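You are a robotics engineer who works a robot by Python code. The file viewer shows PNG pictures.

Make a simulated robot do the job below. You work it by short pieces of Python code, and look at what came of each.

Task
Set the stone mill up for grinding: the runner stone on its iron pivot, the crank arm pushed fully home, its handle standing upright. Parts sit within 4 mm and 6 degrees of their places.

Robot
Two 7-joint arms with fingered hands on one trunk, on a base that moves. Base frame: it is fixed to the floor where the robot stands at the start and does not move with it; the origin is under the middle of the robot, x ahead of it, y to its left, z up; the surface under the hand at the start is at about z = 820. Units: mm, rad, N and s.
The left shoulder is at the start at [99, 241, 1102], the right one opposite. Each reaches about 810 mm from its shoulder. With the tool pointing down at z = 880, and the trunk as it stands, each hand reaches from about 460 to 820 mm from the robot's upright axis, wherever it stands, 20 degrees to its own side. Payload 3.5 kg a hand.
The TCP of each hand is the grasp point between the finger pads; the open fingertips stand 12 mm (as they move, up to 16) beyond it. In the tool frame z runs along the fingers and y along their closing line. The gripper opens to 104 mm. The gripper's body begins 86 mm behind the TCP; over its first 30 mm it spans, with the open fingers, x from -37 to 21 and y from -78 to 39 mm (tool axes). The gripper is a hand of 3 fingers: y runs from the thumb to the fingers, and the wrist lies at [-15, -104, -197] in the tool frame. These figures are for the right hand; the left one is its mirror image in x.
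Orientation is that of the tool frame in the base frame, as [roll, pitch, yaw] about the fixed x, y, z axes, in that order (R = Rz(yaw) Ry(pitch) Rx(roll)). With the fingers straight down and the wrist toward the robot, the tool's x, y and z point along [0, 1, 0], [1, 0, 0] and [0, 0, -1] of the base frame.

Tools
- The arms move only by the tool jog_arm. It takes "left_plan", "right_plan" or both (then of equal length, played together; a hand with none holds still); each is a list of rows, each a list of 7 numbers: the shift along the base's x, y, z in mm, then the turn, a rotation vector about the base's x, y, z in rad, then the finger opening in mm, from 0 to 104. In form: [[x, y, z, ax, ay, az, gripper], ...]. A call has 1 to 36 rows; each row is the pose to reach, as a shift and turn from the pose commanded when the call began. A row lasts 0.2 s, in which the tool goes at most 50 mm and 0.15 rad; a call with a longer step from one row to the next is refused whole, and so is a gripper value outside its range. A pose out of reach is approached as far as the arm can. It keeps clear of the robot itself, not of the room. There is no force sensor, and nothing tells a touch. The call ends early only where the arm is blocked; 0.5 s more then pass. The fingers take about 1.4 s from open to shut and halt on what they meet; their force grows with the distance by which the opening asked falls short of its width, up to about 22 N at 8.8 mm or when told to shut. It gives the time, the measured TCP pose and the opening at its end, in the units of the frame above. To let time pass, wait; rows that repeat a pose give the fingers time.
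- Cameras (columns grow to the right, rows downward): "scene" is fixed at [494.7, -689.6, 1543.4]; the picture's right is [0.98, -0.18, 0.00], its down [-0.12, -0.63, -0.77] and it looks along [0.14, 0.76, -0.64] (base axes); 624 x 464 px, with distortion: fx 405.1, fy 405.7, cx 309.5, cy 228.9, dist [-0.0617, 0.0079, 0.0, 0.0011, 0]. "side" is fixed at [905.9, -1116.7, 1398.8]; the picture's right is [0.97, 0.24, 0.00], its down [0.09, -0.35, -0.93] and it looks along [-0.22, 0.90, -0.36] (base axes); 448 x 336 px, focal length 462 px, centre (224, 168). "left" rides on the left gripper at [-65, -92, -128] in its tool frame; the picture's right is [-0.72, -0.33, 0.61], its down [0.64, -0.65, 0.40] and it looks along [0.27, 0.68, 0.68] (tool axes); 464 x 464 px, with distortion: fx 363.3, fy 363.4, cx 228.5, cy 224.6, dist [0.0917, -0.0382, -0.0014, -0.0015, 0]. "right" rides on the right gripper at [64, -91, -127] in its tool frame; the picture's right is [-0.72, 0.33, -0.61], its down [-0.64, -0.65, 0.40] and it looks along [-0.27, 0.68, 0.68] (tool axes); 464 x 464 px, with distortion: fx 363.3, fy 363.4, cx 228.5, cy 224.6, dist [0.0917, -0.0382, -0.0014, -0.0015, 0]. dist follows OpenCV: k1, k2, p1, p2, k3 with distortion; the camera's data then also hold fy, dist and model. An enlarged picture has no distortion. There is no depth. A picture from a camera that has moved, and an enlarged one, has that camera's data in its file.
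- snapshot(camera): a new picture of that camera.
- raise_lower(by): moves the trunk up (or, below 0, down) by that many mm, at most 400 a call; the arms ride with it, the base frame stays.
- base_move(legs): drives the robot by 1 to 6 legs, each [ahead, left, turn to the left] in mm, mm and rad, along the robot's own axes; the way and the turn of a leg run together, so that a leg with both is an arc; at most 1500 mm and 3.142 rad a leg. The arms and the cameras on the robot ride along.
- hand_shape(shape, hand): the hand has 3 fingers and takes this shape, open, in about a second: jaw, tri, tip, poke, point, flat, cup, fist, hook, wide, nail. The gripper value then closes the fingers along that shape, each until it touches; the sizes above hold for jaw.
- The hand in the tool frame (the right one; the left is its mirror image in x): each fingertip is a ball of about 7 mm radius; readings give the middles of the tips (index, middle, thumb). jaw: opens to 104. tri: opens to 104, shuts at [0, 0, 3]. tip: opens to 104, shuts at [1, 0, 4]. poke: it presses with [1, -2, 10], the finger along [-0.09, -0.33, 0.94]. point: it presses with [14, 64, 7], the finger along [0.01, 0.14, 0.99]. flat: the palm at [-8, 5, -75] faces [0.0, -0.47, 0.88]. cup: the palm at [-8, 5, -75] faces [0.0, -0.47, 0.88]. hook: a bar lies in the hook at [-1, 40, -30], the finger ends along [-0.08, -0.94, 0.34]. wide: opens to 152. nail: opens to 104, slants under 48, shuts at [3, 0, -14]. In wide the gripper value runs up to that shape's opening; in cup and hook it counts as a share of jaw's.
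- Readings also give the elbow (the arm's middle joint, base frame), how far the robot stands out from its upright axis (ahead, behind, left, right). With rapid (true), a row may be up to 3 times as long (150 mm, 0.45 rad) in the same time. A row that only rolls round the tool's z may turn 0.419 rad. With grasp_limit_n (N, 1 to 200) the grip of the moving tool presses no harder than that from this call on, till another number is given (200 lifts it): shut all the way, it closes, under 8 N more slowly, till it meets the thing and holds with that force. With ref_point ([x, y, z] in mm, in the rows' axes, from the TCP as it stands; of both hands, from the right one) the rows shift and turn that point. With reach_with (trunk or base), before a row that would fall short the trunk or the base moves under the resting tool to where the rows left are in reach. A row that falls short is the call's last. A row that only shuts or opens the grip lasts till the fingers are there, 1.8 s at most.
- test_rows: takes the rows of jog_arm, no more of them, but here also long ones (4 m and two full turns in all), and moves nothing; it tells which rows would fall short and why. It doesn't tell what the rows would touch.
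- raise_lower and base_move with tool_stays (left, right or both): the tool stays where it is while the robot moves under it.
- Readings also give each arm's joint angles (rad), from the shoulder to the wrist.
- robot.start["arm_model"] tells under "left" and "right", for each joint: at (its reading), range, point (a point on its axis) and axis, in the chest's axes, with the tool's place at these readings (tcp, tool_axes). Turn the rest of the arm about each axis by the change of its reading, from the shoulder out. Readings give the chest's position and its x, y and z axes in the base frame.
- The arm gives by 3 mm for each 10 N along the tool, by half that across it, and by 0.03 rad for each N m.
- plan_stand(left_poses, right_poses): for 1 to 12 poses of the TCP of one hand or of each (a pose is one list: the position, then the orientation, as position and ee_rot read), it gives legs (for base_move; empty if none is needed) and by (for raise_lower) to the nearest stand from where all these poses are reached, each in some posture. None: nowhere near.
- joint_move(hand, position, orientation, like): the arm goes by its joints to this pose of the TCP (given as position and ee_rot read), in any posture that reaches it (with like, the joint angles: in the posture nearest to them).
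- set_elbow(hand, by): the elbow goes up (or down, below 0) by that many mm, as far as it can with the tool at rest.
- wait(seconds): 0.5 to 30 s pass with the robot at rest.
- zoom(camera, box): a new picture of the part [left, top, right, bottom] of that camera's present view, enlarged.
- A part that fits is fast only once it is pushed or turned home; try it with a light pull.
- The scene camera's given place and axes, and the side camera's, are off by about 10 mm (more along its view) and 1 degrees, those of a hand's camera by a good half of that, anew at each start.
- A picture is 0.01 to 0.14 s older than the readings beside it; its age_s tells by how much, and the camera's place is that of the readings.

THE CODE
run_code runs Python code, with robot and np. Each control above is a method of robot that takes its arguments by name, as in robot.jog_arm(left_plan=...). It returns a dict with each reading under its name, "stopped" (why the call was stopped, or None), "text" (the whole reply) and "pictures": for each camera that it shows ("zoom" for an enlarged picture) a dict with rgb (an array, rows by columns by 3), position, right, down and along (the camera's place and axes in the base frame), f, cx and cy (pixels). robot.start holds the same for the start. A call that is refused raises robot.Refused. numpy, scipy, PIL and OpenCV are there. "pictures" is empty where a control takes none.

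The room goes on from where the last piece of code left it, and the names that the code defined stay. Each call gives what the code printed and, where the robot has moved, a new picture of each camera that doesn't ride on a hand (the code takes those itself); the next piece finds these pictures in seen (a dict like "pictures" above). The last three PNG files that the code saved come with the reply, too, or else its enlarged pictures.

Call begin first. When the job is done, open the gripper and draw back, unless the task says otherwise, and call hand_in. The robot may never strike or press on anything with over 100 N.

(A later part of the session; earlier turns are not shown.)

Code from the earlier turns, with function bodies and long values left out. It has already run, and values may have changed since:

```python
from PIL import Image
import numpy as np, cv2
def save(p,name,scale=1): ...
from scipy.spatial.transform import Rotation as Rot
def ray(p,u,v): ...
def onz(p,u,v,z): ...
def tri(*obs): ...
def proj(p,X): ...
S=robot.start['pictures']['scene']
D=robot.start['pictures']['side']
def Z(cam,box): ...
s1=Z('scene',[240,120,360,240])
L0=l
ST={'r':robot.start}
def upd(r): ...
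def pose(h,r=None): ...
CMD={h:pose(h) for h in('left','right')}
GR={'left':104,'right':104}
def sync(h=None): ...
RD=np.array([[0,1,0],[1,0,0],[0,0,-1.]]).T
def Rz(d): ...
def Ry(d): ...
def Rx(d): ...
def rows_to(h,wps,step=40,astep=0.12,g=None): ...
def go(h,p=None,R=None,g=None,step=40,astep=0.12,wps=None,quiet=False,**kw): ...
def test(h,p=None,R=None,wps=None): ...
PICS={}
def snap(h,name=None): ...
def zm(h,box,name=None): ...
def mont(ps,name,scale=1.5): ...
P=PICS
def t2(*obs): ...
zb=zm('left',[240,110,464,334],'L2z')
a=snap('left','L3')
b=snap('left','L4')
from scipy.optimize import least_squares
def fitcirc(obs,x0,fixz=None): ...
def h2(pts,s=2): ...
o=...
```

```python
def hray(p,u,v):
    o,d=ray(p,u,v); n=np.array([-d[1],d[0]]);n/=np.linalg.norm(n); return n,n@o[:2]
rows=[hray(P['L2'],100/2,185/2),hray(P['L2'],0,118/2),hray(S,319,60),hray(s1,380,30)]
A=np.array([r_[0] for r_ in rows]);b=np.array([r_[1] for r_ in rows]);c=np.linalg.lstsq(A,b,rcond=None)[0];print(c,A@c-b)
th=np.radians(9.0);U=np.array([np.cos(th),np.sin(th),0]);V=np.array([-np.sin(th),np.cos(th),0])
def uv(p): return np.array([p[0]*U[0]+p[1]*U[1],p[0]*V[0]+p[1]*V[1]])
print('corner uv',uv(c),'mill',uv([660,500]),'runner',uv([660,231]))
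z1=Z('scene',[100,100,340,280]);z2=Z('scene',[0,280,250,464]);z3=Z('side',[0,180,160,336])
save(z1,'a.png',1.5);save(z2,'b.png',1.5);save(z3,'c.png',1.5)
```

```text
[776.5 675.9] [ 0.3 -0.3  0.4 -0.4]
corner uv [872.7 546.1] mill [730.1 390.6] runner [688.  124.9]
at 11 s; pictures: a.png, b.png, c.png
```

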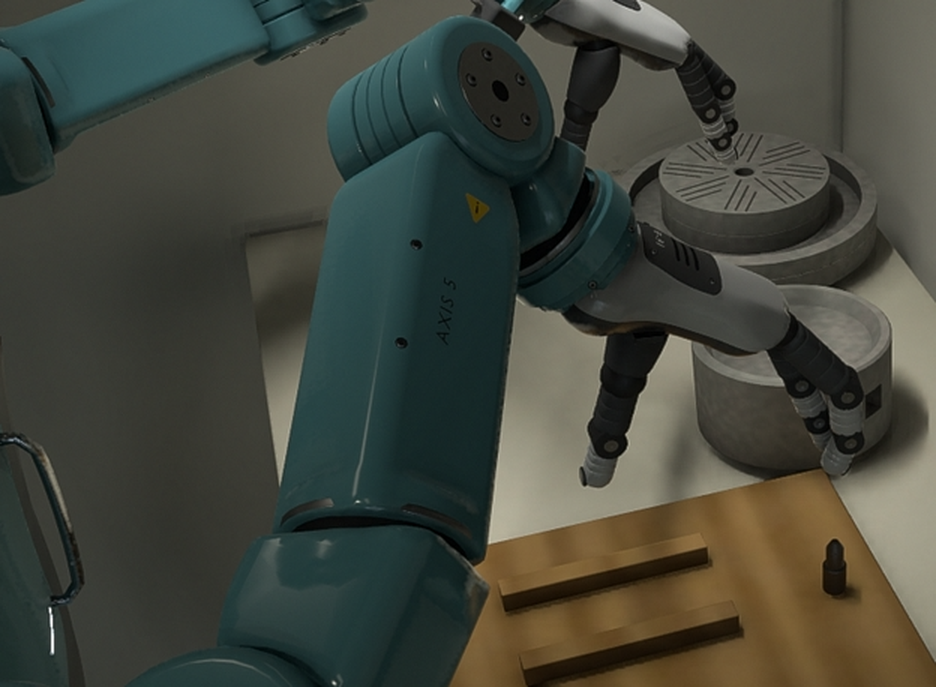

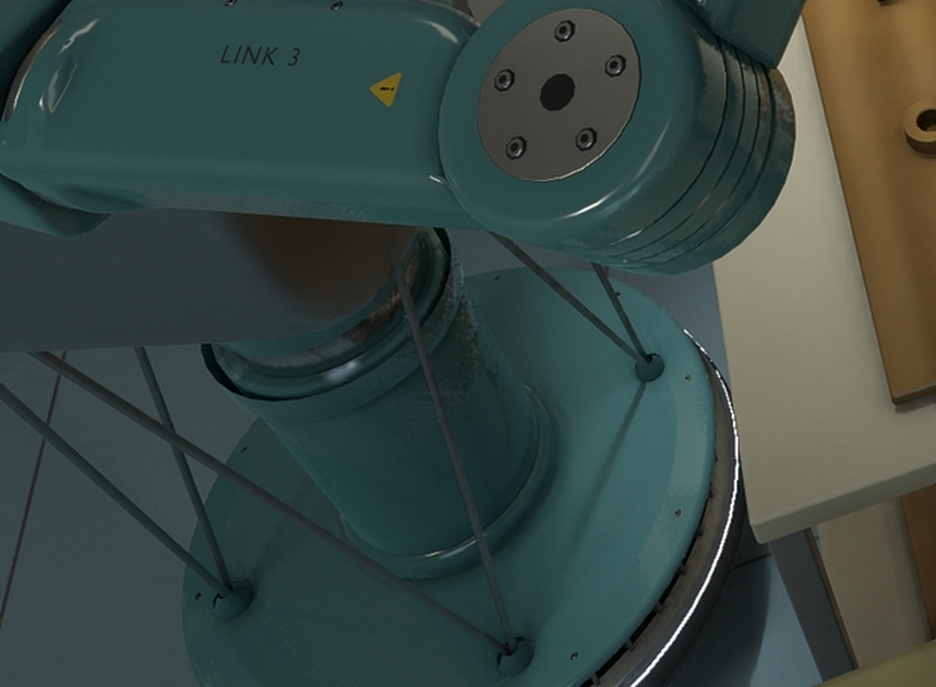

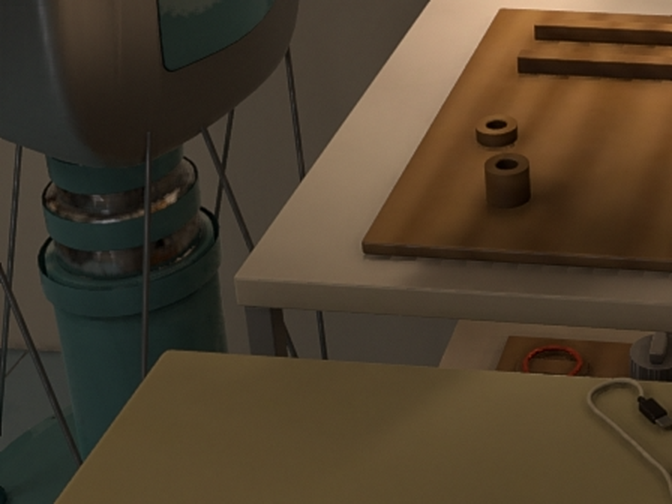

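```python
AM=robot.start['arm_model']
def chest(r=None):
    r=r or ST['r']; return np.array(r['chest position'],float),np.array(r['chest axes'],float).T
def fk(h,q,ch=None):
    m=AM[h];c,C=ch or chest()
    R=np.eye(3);t=np.zeros(3);pts=[]
    for i in range(7):
        p=np.array(m['point'][i]);a=np.array(m['axis'][i]);a=a/np.linalg.norm(a)
        pts.append(R@p+t)
        Ri=Rot.from_rotvec(a*(q[i]-m['at'][i])).as_matrix()
        t=R@(p-Ri@p)+t;R=R@Ri
    return c+C@(R@np.array(m['tcp'])+t),C@R@np.array(m['tool_axes']).T,[c+C@p for p in pts]
for h in('left','right'):
    p,R,pts=fk(h,ST['r'][h+'_joint angles']);print(h,p,pose(h)[0],np.array(pts),ST['r'][h+'_elbow'])
# nominal camera mounts in the tool frame
def mount(p):
    t,R=p['tcp']; return R.T@(np.array(p['position'])-t),R.T@np.array([p['right'],p['down'],p['along']]).T
np.set_printoptions(precision=3)
for n in('L1','L2','L3','L4','R1','R2','R3'): print(n,mount(P[n])[0],mount(P[n])[1][:,2])
np.set_printoptions(precision=1)
MN={'left':mount(P['L3']),'right':mount(P['R2'])}
MC={k:(v[0].copy(),v[1].copy()) for k,v in MN.items()}
def view_pose(h,X,R,u,v,d):
    t,M=MC[h];dc=np.array([(u-228.5)/363.3,(v-224.6)/363.3,1]);dc/=np.linalg.norm(dc)
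    return np.array(X)-R@(t+M@dc*d)
def info():
    r=ST['r']
    for h in('left','right'):
        _,_,pts=fk(h,r[h+'_joint angles'])
        print(h,'tcp',pose(h)[0],'elbow',r[h+'_elbow'],'uv',uv(r[h+'_elbow']),'wrist uv',uv(pts[5]),uv(pts[6]),'q',r[h+'_joint angles'])
    print('base',r['robot x, y, heading'],'out',r['stands out'],'chest',r['chest position'],r['trunk travel left (down, up)'])
info()
```

```text
left [ 560.   250.2 1038.1] [ 558.7  250.  1037.3] [[  99.6  174.  1101.2]
 [  99.6  241.  1101.2]
 [ 160.8  307.6 1097.9]
 [ 322.7  446.  1104.1]
 [ 382.   389.  1148.7]
 [ 455.7  237.8 1235.6]
 [ 487.5  246.4 1191.6]] [320.9, 444.5, 1106.3]
right [ 560.5 -100.5 1059.4] [ 559.7 -100.7 1059. ] [[  99.6 -173.  1101.3]
 [  99.6 -240.  1101.3]
 [ 179.6 -281.8 1108.3]
 [ 377.2 -355.9 1137.2]
 [ 421.  -284.4 1178.8]
 [ 456.1 -115.4 1256.7]
 [ 489.1 -115.5 1212.7]] [376.7, -355.9, 1137.8]
L1 [ -64.146  -93.109 -127.931] [0.269 0.687 0.675]
L2 [ -64.282  -92.725 -128.619] [0.27  0.683 0.678]
L3 [ -64.381  -92.796 -128.521] [0.27  0.684 0.678]
L4 [ -65.666  -91.487 -128.889] [0.27  0.684 0.678]
R1 [  65.774  -90.83  -125.712] [-0.268  0.684  0.679]
R2 [  63.554  -90.291 -128.038] [-0.267  0.684  0.679]
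R3 [  65.954  -91.995 -126.944] [-0.269  0.683  0.679]
left tcp [ 558.7  250.  1037.3] elbow [320.9, 444.5, 1106.3] uv [386.5 388.8] wrist uv [487.3 163.6] [520.1 167.1] q [1.742, 0.826, -1.037, 1.918, 1.058, -1.841, 1.134]
right tcp [ 559.7 -100.7 1059. ] elbow [376.7, -355.9, 1137.8] uv [ 316.4 -410.4] wrist uv [ 432.4 -185.3] [ 465.  -190.6] q [1.881, 0.48, -1.155, 1.789, 1.11, -1.791, 1.155]
base [1.3, 0.3, -0.0] out [636.0, 240.0, 520.0, 425.0] chest [80.1, 0.5, 1105.7] [-200.0, 554.0]
at 11 s; pictures: none, as the robot has not moved
```

```python
r=robot.snapshot(camera='left');print(list(r.keys()));print(r.get('left_position'),ST['r']['left_position'],r['pictures']['left']['position'])
FH=np.array([634.1,260.3,886.6])
views=[(0,0,0,330,150,300),(-30,0,0,380,330,260),(-45,0,0,300,100,300),(25,0,0,400,230,280),(0,15,0,330,230,260),(0,-15,0,250,70,330),(0,0,15,380,120,280),(-15,0,-15,330,300,260),(-60,0,0,330,230,270),(0,-20,0,130,70,330)]
VP=[]
for yaw,pit,rol,u,v,d in views:
    R=Rz(yaw)@Ry(pit)@Rx(rol)@RD;p=view_pose('left',FH,R,u,v,d);VP.append((p,R))
    print(p,test('left',p,R).split('\n')[0][:150])
```

```text
['stopped', 'text', 'taken', 'pictures']
None [558.7, 250.0, 1037.3] [ 487.7  162.9 1166.4]
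[520.9 342.3 975.4] every row is in reach
[ 656.4  279.7 1001.7] every row is in reach
[596.8 424.6 942.4] every row is in reach
[ 565.3  315.8 1004.7] every row is in reach
[604.9 304.9 983.1] every row is in reach
[438.4 338.5 871.4] left hand would fall short: row 1 (row 1: joint 4 at its end (1 is at the shoulder); short by 32.0 mm and 0.052 rad; the last pose is in reach with th
[543.1 354.5 990.3] every row is in reach
[625.6 304.1 980. ] every row is in reach
[642.6 333.2 980.5] every row is in reach
[440.3 268.3 785.7] every row is in reach
at 11 s; pictures: scene, side
```

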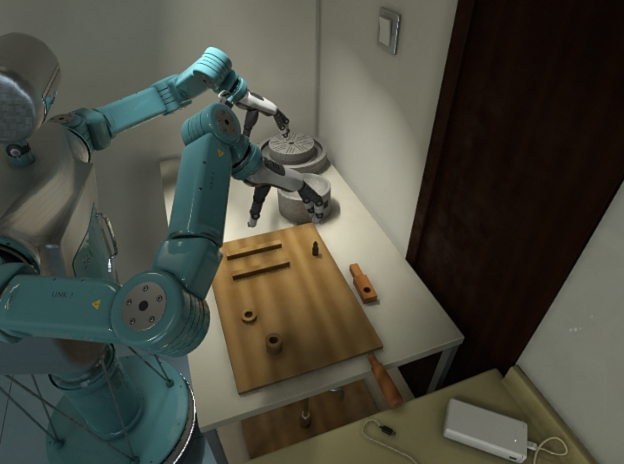

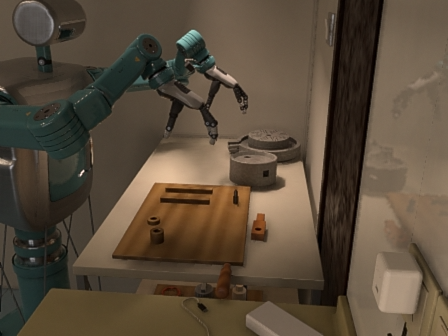

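```python
VMAX=470
def sgo(h,p,R=None,g=None,seg=70,aseg=18,**kw):
    p0,R0=CMD[h];R=R0 if R is None else R;p=np.array(p,float)
    rv=Rot.from_matrix(R@R0.T).as_rotvec()
    n=max(1,int(np.ceil(max(np.linalg.norm(p-p0)/seg,np.degrees(np.linalg.norm(rv))/aseg))))
    for i in range(1,n+1):
        r=go(h,p0+(p-p0)*i/n,Rot.from_rotvec(rv*i/n).as_matrix()@R0,g,quiet=(i<n),**kw)
        if r.get('stopped'): raise RuntimeError('stopped')
        ev=uv(r['left_elbow'])[1]
        if ev>VMAX and h=='left': raise RuntimeError('elbow v %.0f'%ev)
    return r
def zoom_at(h,X,half=40,name=None):
    t,R=pose(h);m,M=MC[h];C=R@M
    p=dict(position=t+R@m,right=C[:,0],down=C[:,1],along=C[:,2],f=363.3,cx=228.5,cy=224.6,fy=363.4,dist=[0.0917,-0.0382,-0.0014,-0.0015,0])
    u,v=proj(p,X)[0];u=np.clip(u,half,464-half);v=np.clip(v,half,464-half)
    z=zm(h,[round(u)-half,round(v)-half,round(u)+half,round(v)+half],name); z['cmd']=CMD[h]; return z
def dark_ellipse(p,X,show=None):
    g=cv2.GaussianBlur(cv2.cvtColor(np.asarray(p['rgb']).astype(np.uint8),cv2.COLOR_RGB2GRAY).astype(np.float32),(0,0),1.0)
    u,v=proj(p,X)[0];rad=10*p['f']/np.linalg.norm(X-p['position'])
    yy,xx=np.mgrid[:g.shape[0],:g.shape[1]];rr=np.hypot(xx-u,yy-v)
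    lo=np.percentile(g[rr<rad*1.2],30);hi=np.percentile(g[(rr<rad*2)],75)
    m=((g<(lo+hi)/2+0.1*(hi-lo))&(rr<rad*2.2)).astype(np.uint8)
    cs,_=cv2.findContours(m,cv2.RETR_EXTERNAL,cv2.CHAIN_APPROX_NONE)
    c=max(cs,key=lambda c:cv2.contourArea(c)*(cv2.pointPolygonTest(c,(float(u),float(v)),True)>-rad*0.5))
    e=cv2.fitEllipse(c);im=np.asarray(p['rgb']).astype(np.uint8).copy();cv2.ellipse(im,e,(0,255,0),1)
    return e,c[:,0,:],im
views=[(0,0,0,330,150,320),(25,0,0,400,230,290),(50,0,0,380,330,290),(45,0,0,330,130,350),(20,15,0,330,230,270),(10,20,0,270,80,330),(0,0,15,380,120,300),(0,0,-15,330,300,280),(-20,0,0,400,300,280),(10,-15,0,380,330,260)]
VP=[]
for yaw,pit,rol,u,v,d in views:
    R=Rz(yaw)@Ry(pit)@Rx(rol)@RD;p=view_pose('left',FH,R,u,v,d);VP.append((p,R))
    print(p,test('left',p,R).split('\n')[0][:150])
```

```text
[507.1 343.5 989.9] every row is in reach
[ 560.8  314.3 1013.5] every row is in reach
[ 615.9  275.6 1029.8] every row is in reach
[ 455.3  217.6 1001.5] every row is in reach
[588.5 290.3 992.5] every row is in reach
[466.5 317.  997. ] every row is in reach
[ 530.   354.4 1005.4] every row is in reach
[605.9 301.3 998. ] every row is in reach
[ 645.5  307.5 1019.8] every row is in reach
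[ 609.1  284.3 1000.3] every row is in reach
at 11 s; pictures: scene, side
```

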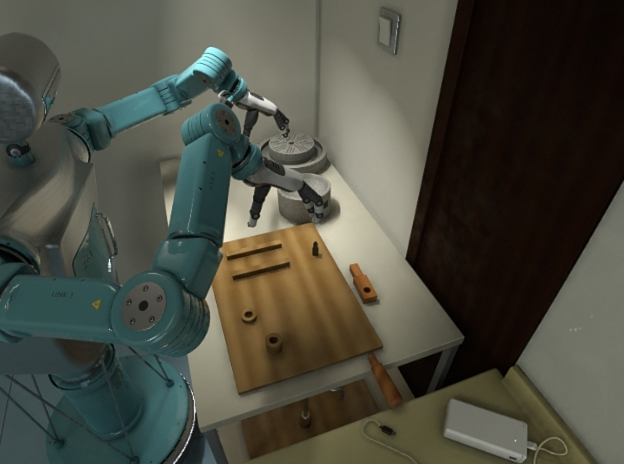

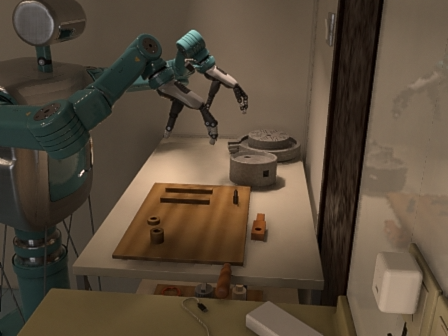

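```python
CL=[];ims=[]
for i in [1,2,3,5,4,9,7,8,6,0]:
    p,R=VP[i]
    sgo('left',p,R); upd(robot.wait(seconds=0.5))
    z=zoom_at('left',FH,40); z['q']=ST['r']['left_joint angles']; z['chest']=chest()
    e,c,im=dark_ellipse(z,FH); CL.append((z,e,c)); ims.append(cv2.resize(im,(300,300)))
    print(i,uv(ST['r']['left_elbow']),np.array(e[0]),proj(z,FH)[0])
Image.fromarray(np.vstack([np.hstack(ims[:5]),np.hstack(ims[5:])])).save('a.png')
```

```text
left at [ 560.9  314.1 1012.6] err [ 0.1 -0.2 -0.9] ang [-0.3  0.1  0.2] gap 103.7
1 [362.7 422.7] [247.3 255. ] [245. 248.]
left at [ 616.4  276.8 1028.9] err [ 0.5  1.2 -0.9] ang [0.1 0.1 0.1] gap 103.7
2 [411.1 340.5] [219.8 259.2] [225.7 248.6]
left at [454.7 216.9 999. ] err [-0.6 -0.7 -2.5] ang [-0.1 -0.3 -0. ] gap 103.7
3 [368.2 372.3] [236.2 243.3] [233.7 234.7]
left at [464.2 317.3 995.8] err [-2.3  0.3 -1.2] ang [-0.2 -0.3 -0.1] gap 103.7
5 [300.4 468.7] [239.1 230.2] [227.  228.5]
left at [589.5 291.9 992. ] err [ 1.   1.6 -0.5] ang [-0.2  0.1  0. ] gap 103.7
4 [369.7 390.9] [199.5 231.4] [226.1 245.7]
left at [ 608.7  283.4 1000.6] err [-0.4 -0.9  0.3] ang [-0.1  0.   0.1] gap 103.7
9 [339.8 428.8] [233.6 252.5] [232.2 254.6]
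left at [605.9 301.4 998. ] err [-0.   0.1 -0. ] ang [0.2 0.1 0.1] gap 103.7
7 [331.1 448.9] [231.8 253.5] [231.9 238.2]
left at [ 644.8  308.9 1020.7] err [-0.7  1.4  0.9] ang [-0.1 -0.3  0.1] gap 103.7
8 [362.4 408.8] [236.7 244.6] [240.2 232.5]
left at [ 530.   356.1 1003.7] err [ 0.   1.7 -1.7] ang [-0.  -0.3  0.4] gap 103.7
6 [297.9 469.7] [226.3 241.1] [216.1 244.3]
left at [506.4 343.  989.9] err [-0.7 -0.5 -0. ] ang [-0.  -0.3 -0.1] gap 103.7
Traceback (most recent call last):
  File "code14", line 5, in <module>
    sgo('left',p,R); upd(robot.wait(seconds=0.5))
    ~~~^^^^^^^^^^^^
  File "code13", line 11, in sgo
    if ev>VMAX and h=='left': raise RuntimeError('elbow v %.0f'%ev)
                              ^^^^^^^^^^^^^^^^^^^^^^^^^^^^^^^^^^^^^
RuntimeError: elbow v 493
at 34 s; pictures: scene, side, 092_zoom.png, 096_zoom.png, 100_zoom.png
```

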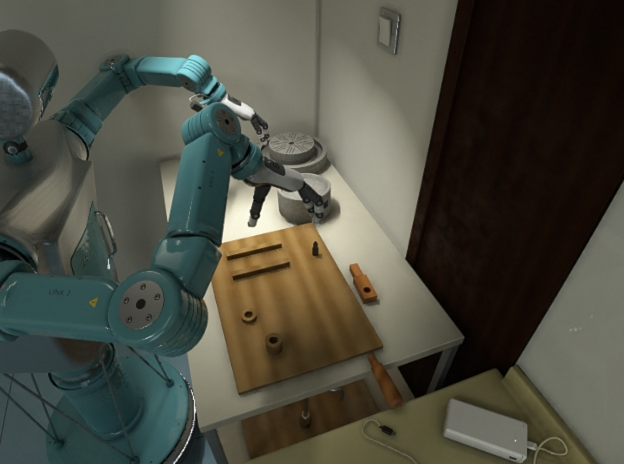

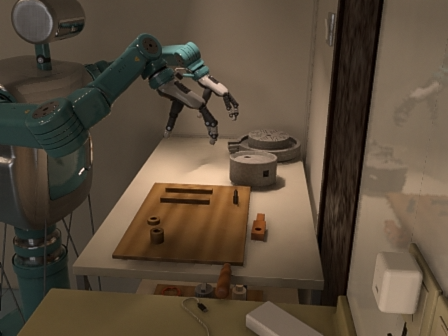

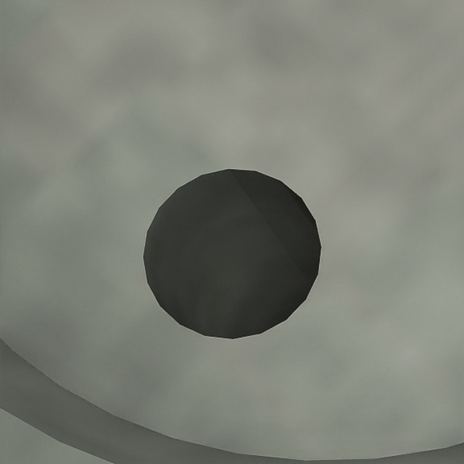

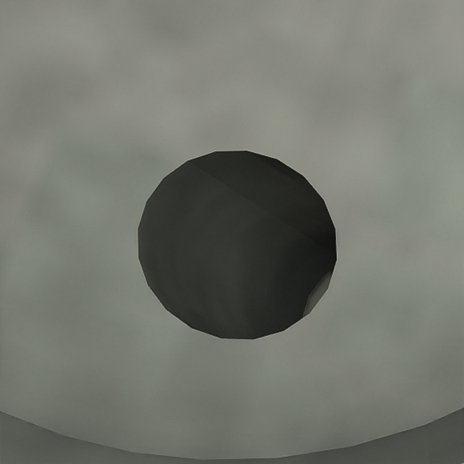

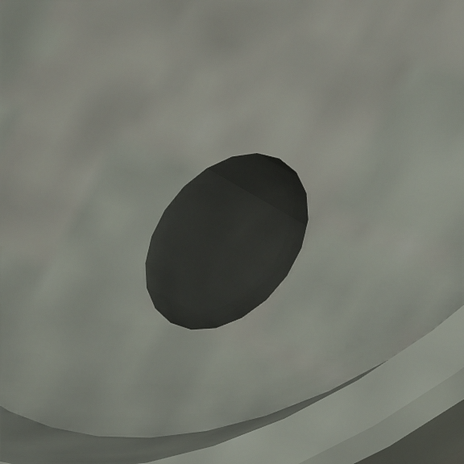

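```python
go('left',[560,230,1020],Rz(10)@RD); info()
def cam_with(p,dt,dr,src='mix'):
    # corrected camera: the given pose composed with an offset in the camera frame
    C=np.array([p['right'],p['down'],p['along']]).T;o=np.array(p['position'],float)
    if src!='pic' and 'tcp' in p:
        t,R=p['tcp'];m,M=MN[p['hand']];o2=t+R@m;C2=R@M
        w=0.5 if src=='mix' else 1
        o=o*(1-w)+o2*w;C=Rot.from_rotvec(w*Rot.from_matrix(C2@C.T).as_rotvec()).as_matrix()@C
    q=dict(p);q['position']=o+C@dt;C=C@Rot.from_rotvec(dr).as_matrix();q['right'],q['down'],q['along']=C.T
    return q
def avg_mount(ps):
    ms=[mount(p) for p in ps]
    print('mount sd',np.std([m[0] for m in ms],0))
    return np.mean([m[0] for m in ms],0),Rot.from_matrix([m[1] for m in ms]).mean().as_matrix()
MN['left']=avg_mount([c[0] for c in CL]+[P[n] for n in('L0','L1','L2','L3','L4')]);print(MN['left'][0])
def calib(C,X0,r0,src):
    def res(x):
        out=[]
        for z,e,c in C:
            q=cam_with(z,x[:3],x[3:6]/1000,src)
            pts=c[::max(1,len(c)//12)][:12]
            out+= [(np.linalg.norm(onz(q,u,v,x[8])[:2]-x[6:8])-x[9])/np.sqrt(6)/0.7 for u,v in pts]
        return np.array(out+list(x[:3]/5)+list(x[3:6]/9))
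    s=least_squares(res,[0]*6+list(X0)+[r0]);cov=np.linalg.inv(s.jac.T@s.jac)
    print(src,'x',s.x,'sd',np.sqrt(np.diag(cov)),'cost',s.cost*2);return s.x
for src in('pic','tcp','mix'): x=calib(CL,FH,10,src)
```

```text
left at [ 557.8  230.2 1019.8] err [-2.2  0.2 -0.2] ang [-0.2 -0.2 -0. ] gap 103.7
left tcp [ 557.8  230.2 1019.8] elbow [286.7, 451.8, 1205.3] uv [353.8 401.4] wrist uv [480.8 153.2] [514.1 153.6] q [2.32, 0.871, -1.847, 1.962, 1.312, -1.36, 1.285]
right tcp [ 559.7 -100.  1060. ] elbow [375.7, -358.2, 1139.2] uv [ 315.  -412.6] wrist uv [ 431.4 -185.2] [ 464.  -190.5] q [1.88, 0.482, -1.164, 1.789, 1.11, -1.782, 1.155]
base [1.2, 0.3, -0.0] out [636.0, 240.0, 523.0, 425.0] chest [78.4, 0.2, 1107.6] [-204.0, 550.0]
mount sd [0.9 0.8 0.8]
[ -64.8  -92.3 -128.9]
pic x [  4.3   6.2   2.1  13.1  -6.9 -11.5 633.9 260.7 883.1  11.4] sd [2.  2.  1.1 6.3 6.6 3.9 0.7 0.7 1.6 0.2] cost 129.07295099322985
tcp x [  5.7   5.    3.1  12.4  -8.5 -10.4 633.5 259.8 884.3  11.3] sd [2.  2.  1.1 6.3 6.6 3.9 0.7 0.7 1.6 0.2] cost 153.0920616165751
mix x [  5.    5.6   2.6  12.8  -7.7 -11.  633.7 260.3 883.7  11.3] sd [2.  2.  1.1 6.3 6.6 3.9 0.7 0.7 1.6 0.2] cost 135.5651259852814
at 35 s; pictures: scene, side
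```

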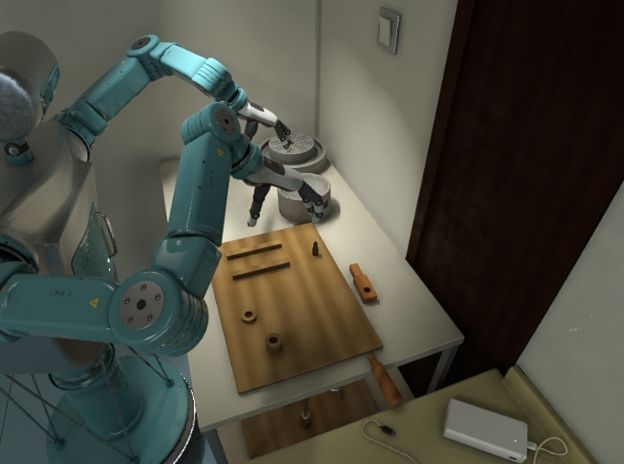

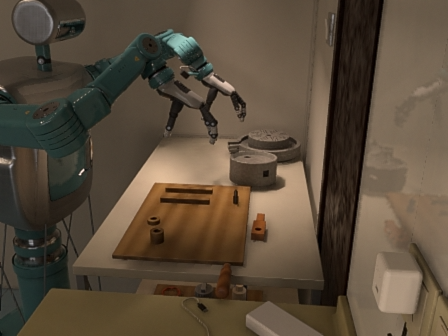

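```python
Image.fromarray(np.vstack([np.hstack(ims[:5]),np.hstack(ims[5:]+[ims[0]*0])])).save('a.png')
```

```text
at 35 s; pictures: a.png
```

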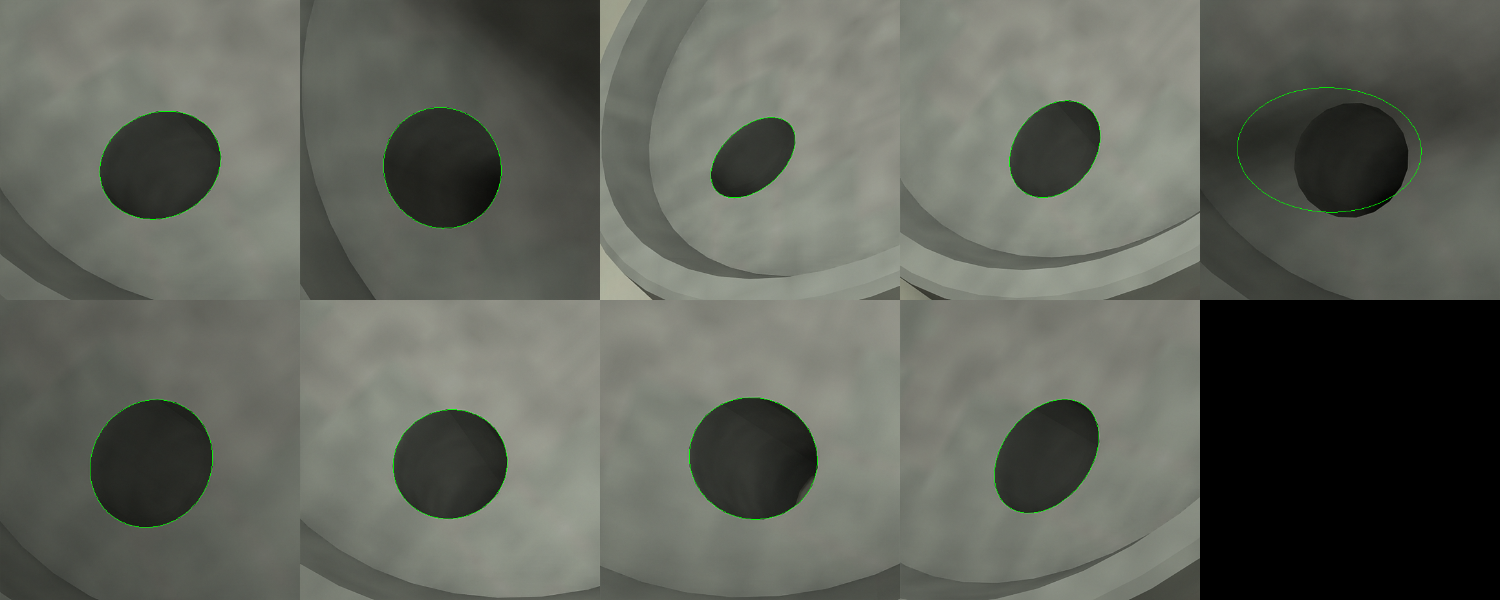

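```python
CL2=CL[:4]+CL[5:]
for src in('pic','tcp','mix'): x=calib(CL2,FH,10,src)
XL=x
AH=np.array([753,-120,830.])
views=[(0,0,0,130,150,320),(-25,0,0,60,230,290),(-50,0,0,80,330,290),(-45,0,0,130,130,350),(-20,15,0,130,230,270),(-10,20,0,190,80,330),(0,0,-15,80,120,300),(0,0,15,130,300,280),(25,0,0,60,300,280),(45,0,0,130,230,280),(-10,-15,0,80,330,260)]
VP=[]
for yaw,pit,rol,u,v,d in views:
    R=Rz(yaw)@Ry(pit)@Rx(rol)@RD;p=view_pose('right',AH,R,u,v,d);VP.append((p,R))
    print(p,test('right',p,R).split('\n')[0][:150])
```

```text
pic x [  1.    0.5  -0.4   1.2  -1.9  -6.9 633.6 259.8 886.6  10.9] sd [2.1 2.2 1.2 6.5 6.7 4.  0.7 0.7 1.8 0.2] cost 14.186319660412579
tcp x [  1.3  -1.6   0.2  -0.9  -1.4  -5.4 633.2 258.6 888.7  10.8] sd [2.1 2.2 1.2 6.5 6.8 4.  0.7 0.7 1.8 0.2] cost 13.141471811297532
mix x [  1.2  -0.5  -0.1   0.2  -1.6  -6.2 633.4 259.2 887.6  10.9] sd [2.1 2.2 1.2 6.5 6.8 4.  0.7 0.7 1.8 0.2] cost 8.864809408350073
[ 622.4 -201.7  932.7] every row is in reach
[ 677.  -171.4  956.8] every row is in reach
[ 733.6 -131.9  973.3] right hand would fall short: row 1 (row 1: the arm is stretched; short by 5.0 mm and 0.017 rad; the last pose is in reach with the trunk moved by -50.
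[572.6 -73.6 944.2] every row is in reach
[ 704.7 -147.6  936.6] every row is in reach
[ 582.2 -174.4  940.7] every row is in reach
[ 645.2 -213.   948.1] every row is in reach
[ 721.4 -159.6  941.7] every row is in reach
[ 764.9 -166.4  963.3] every row is in reach
[ 734.4 -197.5  931.9] every row is in reach
[ 725.  -142.2  942.9] every row is in reach
at 35 s; pictures: scene, side
```

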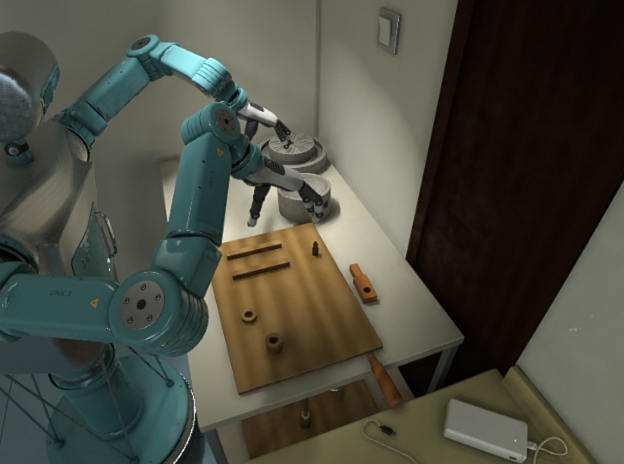

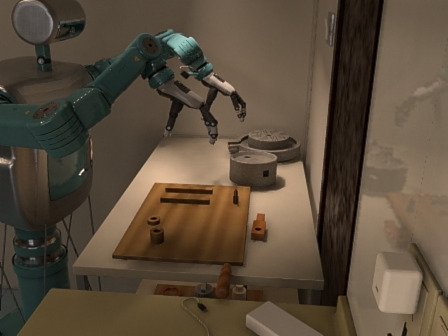

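```python
def dark_ellipse(p,X,r0=10):
    g=cv2.GaussianBlur(cv2.cvtColor(np.asarray(p['rgb']).astype(np.uint8),cv2.COLOR_RGB2GRAY).astype(np.float32),(0,0),1.0)
    u,v=proj(p,X)[0];rad=r0*p['f']/np.linalg.norm(X-p['position'])
    best=None
    gx=cv2.Sobel(g,cv2.CV_32F,1,0);gy=cv2.Sobel(g,cv2.CV_32F,0,1);G=np.hypot(gx,gy)
    for t in np.linspace(np.percentile(g,1),np.percentile(g,80),40):
        cs,_=cv2.findContours((g<t).astype(np.uint8),cv2.RETR_LIST,cv2.CHAIN_APPROX_NONE)
        for c in cs:
            if len(c)<40: continue
            e=cv2.fitEllipse(c)
            if not(1.4*rad<max(e[1])<2.7*rad) or np.hypot(e[0][0]-u,e[0][1]-v)>2*rad: continue
            a=np.radians(e[2]);d=c[:,0,:]-np.array(e[0]);xx=d@[np.cos(a),np.sin(a)]/(e[1][0]/2);yy=d@[-np.sin(a),np.cos(a)]/(e[1][1]/2)
            err=np.std(np.hypot(xx,yy));sc=G[c[:,0,1],c[:,0,0]].mean()/(err+0.015)
            if best is None or sc>best[0]: best=(sc,e,c[:,0,:])
    im=np.asarray(p['rgb']).astype(np.uint8).copy()
    if best is None: return None,None,im
    cv2.ellipse(im,best[1],(0,255,0),1);return best[1],best[2],im
CR=[];ims=[]
for i in [0,5,3,1,4,10,7,8,9,6]:
    p,R=VP[i]
    sgo('right',p,R,seg=300,aseg=90); upd(robot.wait(seconds=0.5))
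    z=zoom_at('right',AH,40)
    e,c,im=dark_ellipse(z,AH,8); CR.append((z,e,c)); ims.append(cv2.resize(im,(300,300)))
Image.fromarray(np.vstack([np.hstack(ims[:5]),np.hstack(ims[5:])])).save('a.png')
```

```text
right at [ 620.8 -200.9  930. ] err [-1.6  0.8 -2.7] ang [-0.1  0.   0. ] gap 103.8
right at [ 581.7 -172.4  939.3] err [-0.5  2.  -1.4] ang [ 0.3  0.1 -0.1] gap 103.8
right at [572.1 -73.5 943.8] err [-0.5  0.1 -0.4] ang [-0.1  0.1 -0.1] gap 103.8
right at [ 679.8 -171.9  956.8] err [ 2.8 -0.5 -0. ] ang [-0.2 -0.1 -0.1] gap 103.8
right at [ 703.2 -146.4  935. ] err [-1.5  1.2 -1.6] ang [-0.1  0.2  0.2] gap 103.8
right at [ 723.5 -141.5  942.5] err [-1.5  0.7 -0.4] ang [ 0.   0.1 -0. ] gap 103.8
right at [ 721.2 -159.2  942.6] err [-0.2  0.4  0.9] ang [-0.2  0.1 -0. ] gap 103.8
right at [ 764.  -166.8  963. ] err [-0.9 -0.4 -0.3] ang [ 0.5  0.2 -0.1] gap 103.8
right at [ 734.7 -197.6  931.6] err [ 0.3 -0.1 -0.3] ang [-0.1 -0.2 -0.2] gap 103.8
right at [ 646.  -213.   949.6] err [0.8 0.  1.5] ang [ 0.  -0.3 -0.1] gap 103.8
at 54 s; pictures: scene, side, a.png
```

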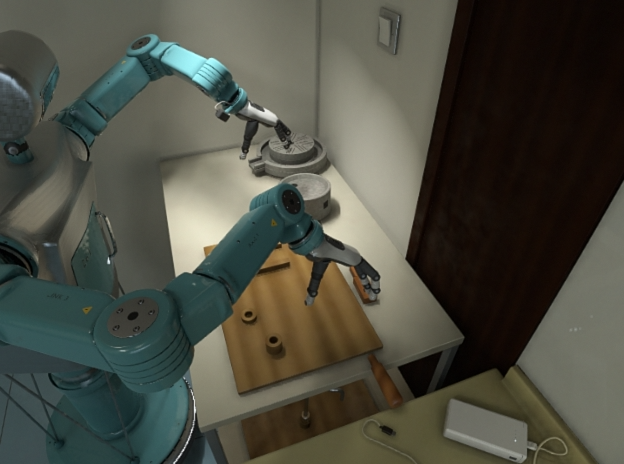

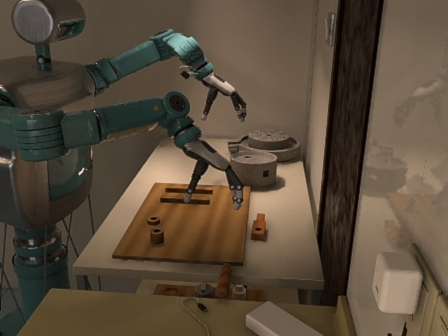

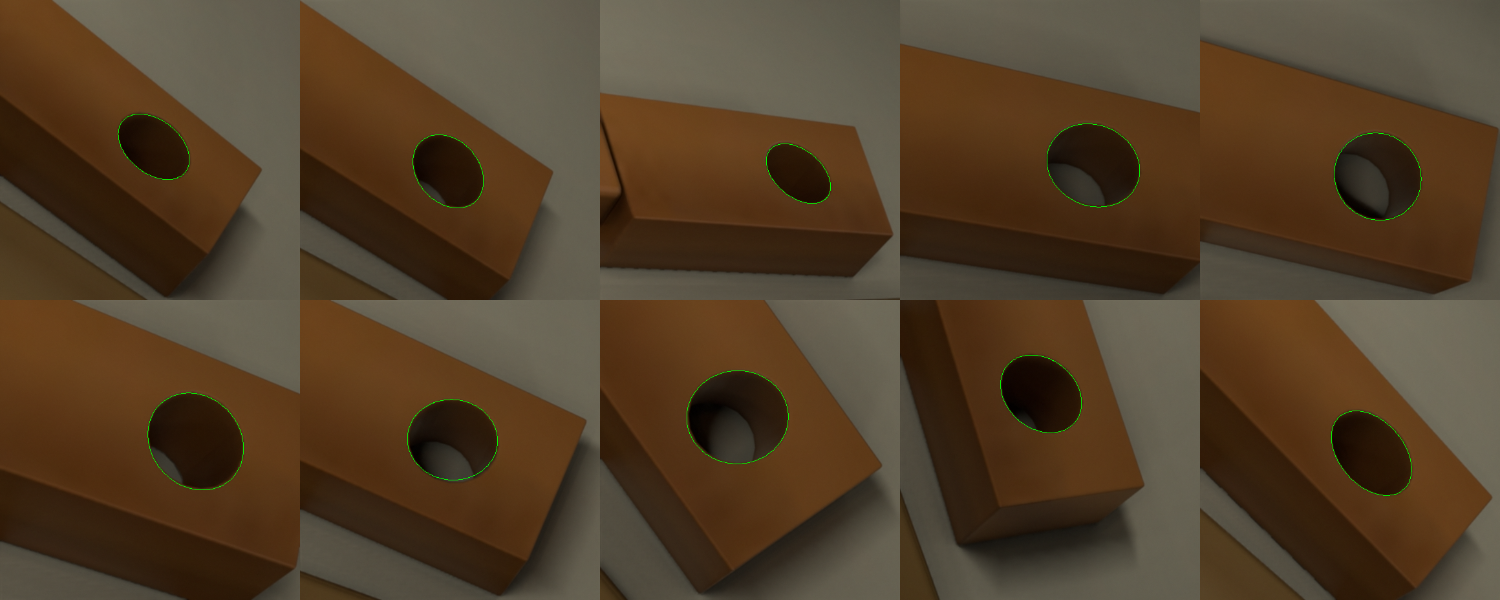

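```python
MN['right']=avg_mount([c[0] for c in CR]+[P[n] for n in('R0','R1','R2','R3')]);print(MN['right'][0])
for src in('pic','tcp','mix'): x=calib(CR,AH,8,src)
XR=x
CAL={'left':XL,'right':XR}
def cc(p): 
    if isinstance(p,str): p=PICS[p]
    if 'hand' not in p: return p
    x=CAL[p['hand']];return cam_with(p,x[:3],x[3:6]/1000)
for h in MC:
    m,M=MN[h];x=CAL[h];MC[h]=(m+M@x[:3],M@Rot.from_rotvec(x[3:6]/1000).as_matrix())
HC=np.array([718,-330,824.])
R=Rz(0)@RD;p=view_pose('right',HC,R,110,260,260);print(p)
sgo('right',p,R,seg=300,aseg=90);upd(robot.wait(seconds=0.5));a=zoom_at('right',HC,105,'H1')
R=Rz(40)@RD;p=view_pose('right',HC,R,110,170,290);print(p)
sgo('right',p,R,seg=300,aseg=90);upd(robot.wait(seconds=0.5));b=zoom_at('right',HC,100,'H2')
save(a,'a.png',2);save(b,'b.png',2)
```

```text
mount sd [0.9 0.5 0.8]
[  65.1  -91.1 -126.3]
pic x [  -2.8    5.3  -14.5    4.1    1.3    9.2  739.7 -116.8  839.2    8.4] sd [2.  2.  1.2 6.5 6.5 4.2 0.6 0.6 1.6 0.2] cost 28.27437985105507
tcp x [  -3.5    6.2  -16.1    2.1    4.6    5.2  738.2 -117.6  838.5    8.4] sd [2.  2.  1.2 6.5 6.5 4.2 0.6 0.6 1.6 0.2] cost 33.77599094680293
mix x [  -3.1    5.8  -15.3    3.1    3.     7.2  738.9 -117.2  838.8    8.4] sd [2.  2.  1.2 6.5 6.5 4.2 0.6 0.6 1.6 0.2] cost 27.15712145521527
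[ 696.6 -374.5  916.8]
right at [ 697.2 -371.7  917.2] err [0.6 2.8 0.4] ang [-0.1  0.   0.1] gap 103.8
[ 711.7 -446.2  913.5]
right at [ 705.8 -426.   914.3] err [-5.9 20.2  0.8] ang [  0.4   0.1 -10. ] gap 103.8
at 58 s; pictures: scene, side, a.png, b.png
```

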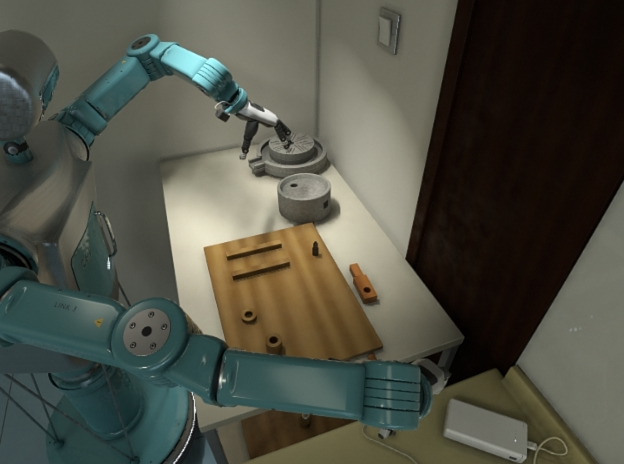

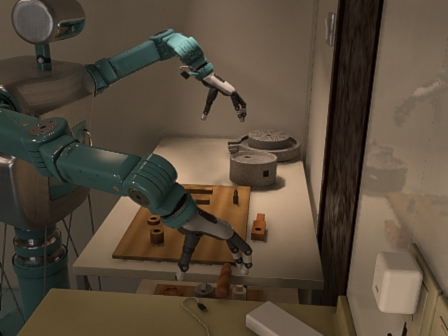

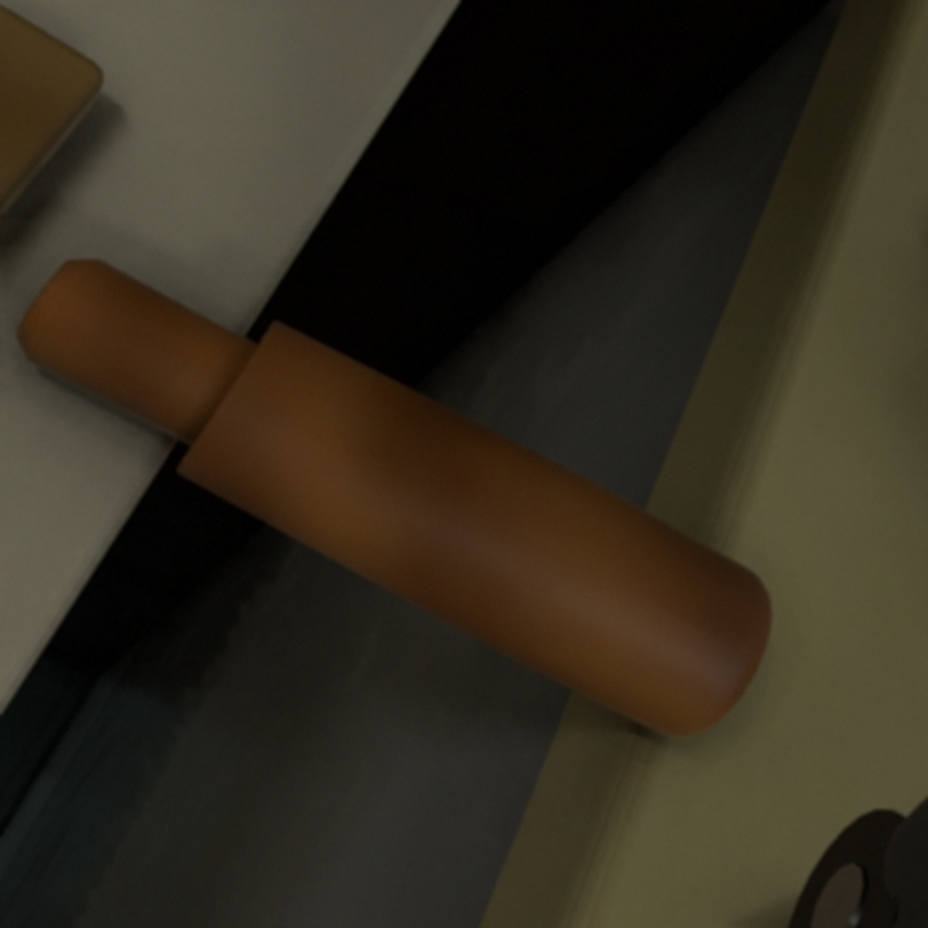

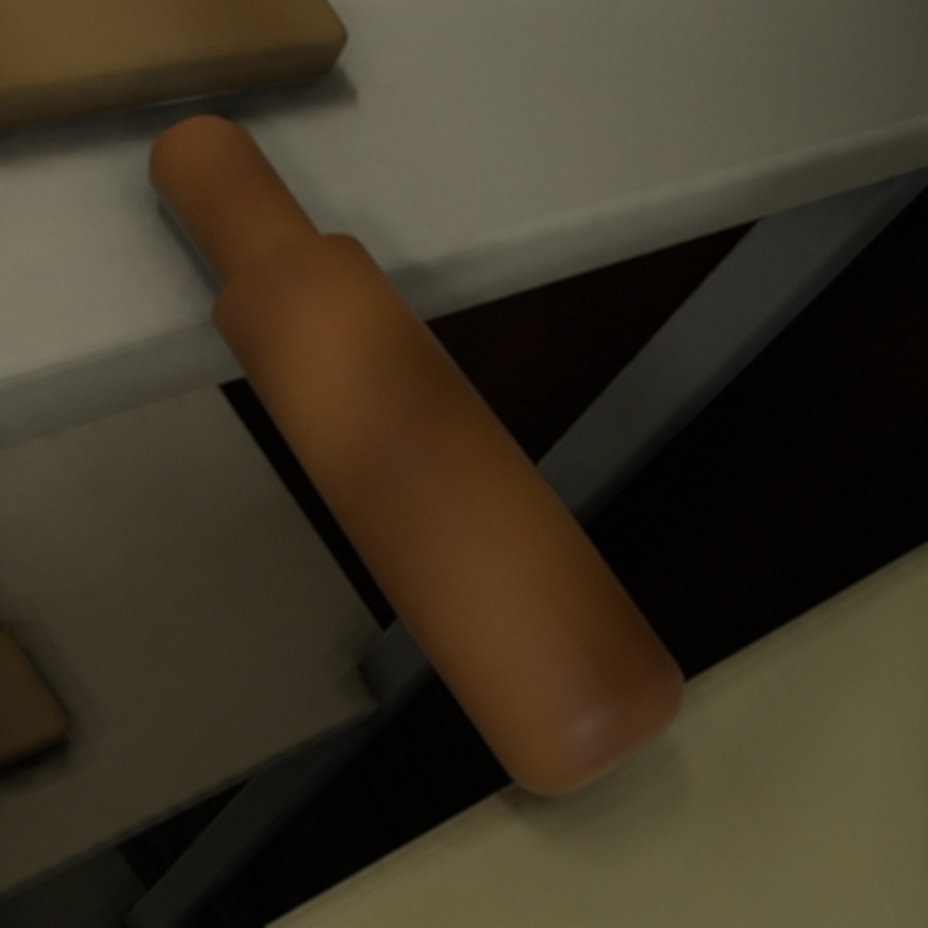

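```python
print(ST['r']['right_joint angles'])
def go(h,p=None,R=None,g=None,step=40,astep=0.12,wps=None,quiet=False,tol=7,**kw):
    wps=wps or [(p,R,g)]
    rows,end,gg=rows_to(h,wps,step,astep)
    if len(rows)>36: raise ValueError('too many rows %d'%len(rows))
    r=upd(robot.jog_arm(**{h+'_plan':rows},**kw))
    GR[h]=gg
    pm,Rm=pose(h)
    e=pm-end[0];ea=np.degrees(Rot.from_matrix(Rm@end[1].T).as_rotvec())
    CMD[h]=end
    extra=[l for l in r['text'].split('\n') if not l.split(':')[0] in r]
    if extra and any('joints allow' not in l for l in extra): print('NOTE',extra)
    if r.get('stopped') or 'short' in ' '.join(extra): sync(h); r['bad']=True; print('resynced')
    elif np.linalg.norm(e)>tol or np.linalg.norm(ea)>2.5: print('LARGE ERROR',e,ea)
    if not quiet: print(h,'at',pm,'err',e,'ang',ea,'gap',r[h+'_finger_gap'])
    return r
sync('right')
go('right',[660,-330,980],Rz(10)@RD)
def calib(C,X0,r0,src):
    def res(x):
        out=[]
        for z,e,c in C:
            q=cam_with(z,x[:3],x[3:6]/1000,src)
            pts=c[::max(1,len(c)//12)][:12]
            out+= [(np.linalg.norm(onz(q,u,v,x[8])[:2]-x[6:8])-x[9])/np.sqrt(6)/0.7 for u,v in pts]
        return np.array(out+list(x[:3]/[5,5,12])+list(x[3:6]/9))
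    s=least_squares(res,[0]*6+list(X0)+[r0]);cov=np.linalg.inv(s.jac.T@s.jac)
    print(src,'x',s.x,'sd',np.sqrt(np.diag(cov)),'cost',s.cost*2);return s.x
CAL['right']=calib(CR,AH,8,'mix');CAL['left']=calib(CL2,FH,10,'mix')
for h in MC:
    m,M=MN[h];x=CAL[h];MC[h]=(m+M@x[:3],M@Rot.from_rotvec(x[3:6]/1000).as_matrix())
```

```text
[1.761, 0.552, -1.26, 0.229, 1.787, -1.204, -0.941]
right at [ 660.2 -331.   978. ] err [ 0.2 -1.  -2. ] ang [-0.3  0.1 -0.1] gap 103.8
mix x [  -3.3    5.   -16.     0.7    4.2    5.9  738.9 -117.2  838.9    8.4] sd [2.  2.  1.2 6.6 6.5 4.2 0.6 0.6 1.6 0.2] cost 19.057413830706732
mix x [  1.2  -0.5  -0.1   0.2  -1.6  -6.2 633.4 259.2 887.6  10.9] sd [2.1 2.2 1.2 6.6 6.8 4.  0.7 0.7 1.8 0.2] cost 8.864707093481552
at 60 s; pictures: scene, side
```

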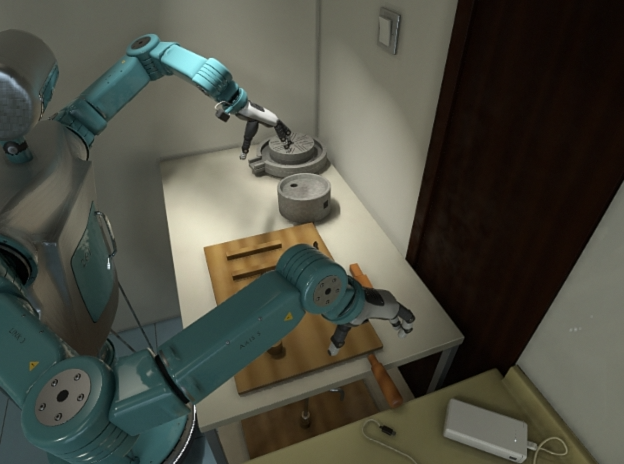

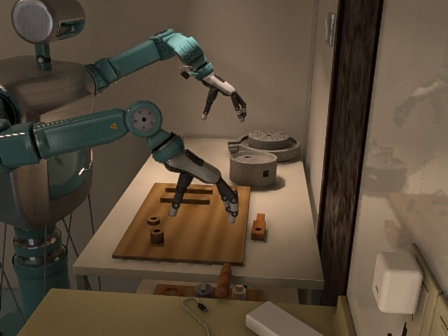

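```python
PV=np.array([652,25,845.])
R=Rz(0)@RD;p=view_pose('right',PV,R,130,170,290);print(p)
sgo('right',p,R,seg=300,aseg=90);upd(robot.wait(seconds=0.5));a=zoom_at('right',PV,45,'P1')
R=Rz(55)@RD;p=view_pose('right',PV,R,130,170,290);print(p,test('right',p,R))
sgo('right',p,R,seg=300,aseg=90);upd(robot.wait(seconds=0.5));b=zoom_at('right',PV,45,'P2')
MO=np.array([712,180,852.])
m1=zoom_at('right',MO,60,'M1')
go('right',[600,-200,980],RD)
R=Rz(0)@RD;p=view_pose('left',PV,R,340,170,300);print(p,test('left',p,R))
sgo('left',p,R,seg=100,aseg=90);upd(robot.wait(seconds=0.5));c=zoom_at('left',PV,45,'P3')
mont([a,b,c],'a.png',1);save(m1,'b.png',1.5)
```

```text
[565.2 -49.2 928.1]
right at [565.1 -50.8 928. ] err [-0.1 -1.6 -0.1] ang [-0.3  0.3 -0.3] gap 103.8
[663.  -88.7 928.1] every row is in reach
right fingertips at the last pose, as now bent (base frame): [[692.0, -39.0, 924.0], [706.0, -48.0, 923.0], [629.0, -138.0, 925.0]]
right at [662.8 -91.3 926.9] err [-0.2 -2.6 -1.2] ang [0.1 0.3 0.1] gap 103.8
right at [ 600.3 -201.1  975.9] err [ 0.3 -1.1 -4.1] ang [-0.1 -0.1 -0.2] gap 103.8
[550.1 104.3 944.8] every row is in reach
left fingertips at the last pose, as now bent (base frame): [[608.0, 99.0, 941.0], [609.0, 116.0, 940.0], [491.0, 105.0, 942.0]]
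left at [547.7 103.8 944.5] err [-2.4 -0.5 -0.3] ang [ 0.1 -0.   0.1] gap 103.7
at 70 s; pictures: scene, side, a.png, b.png
```

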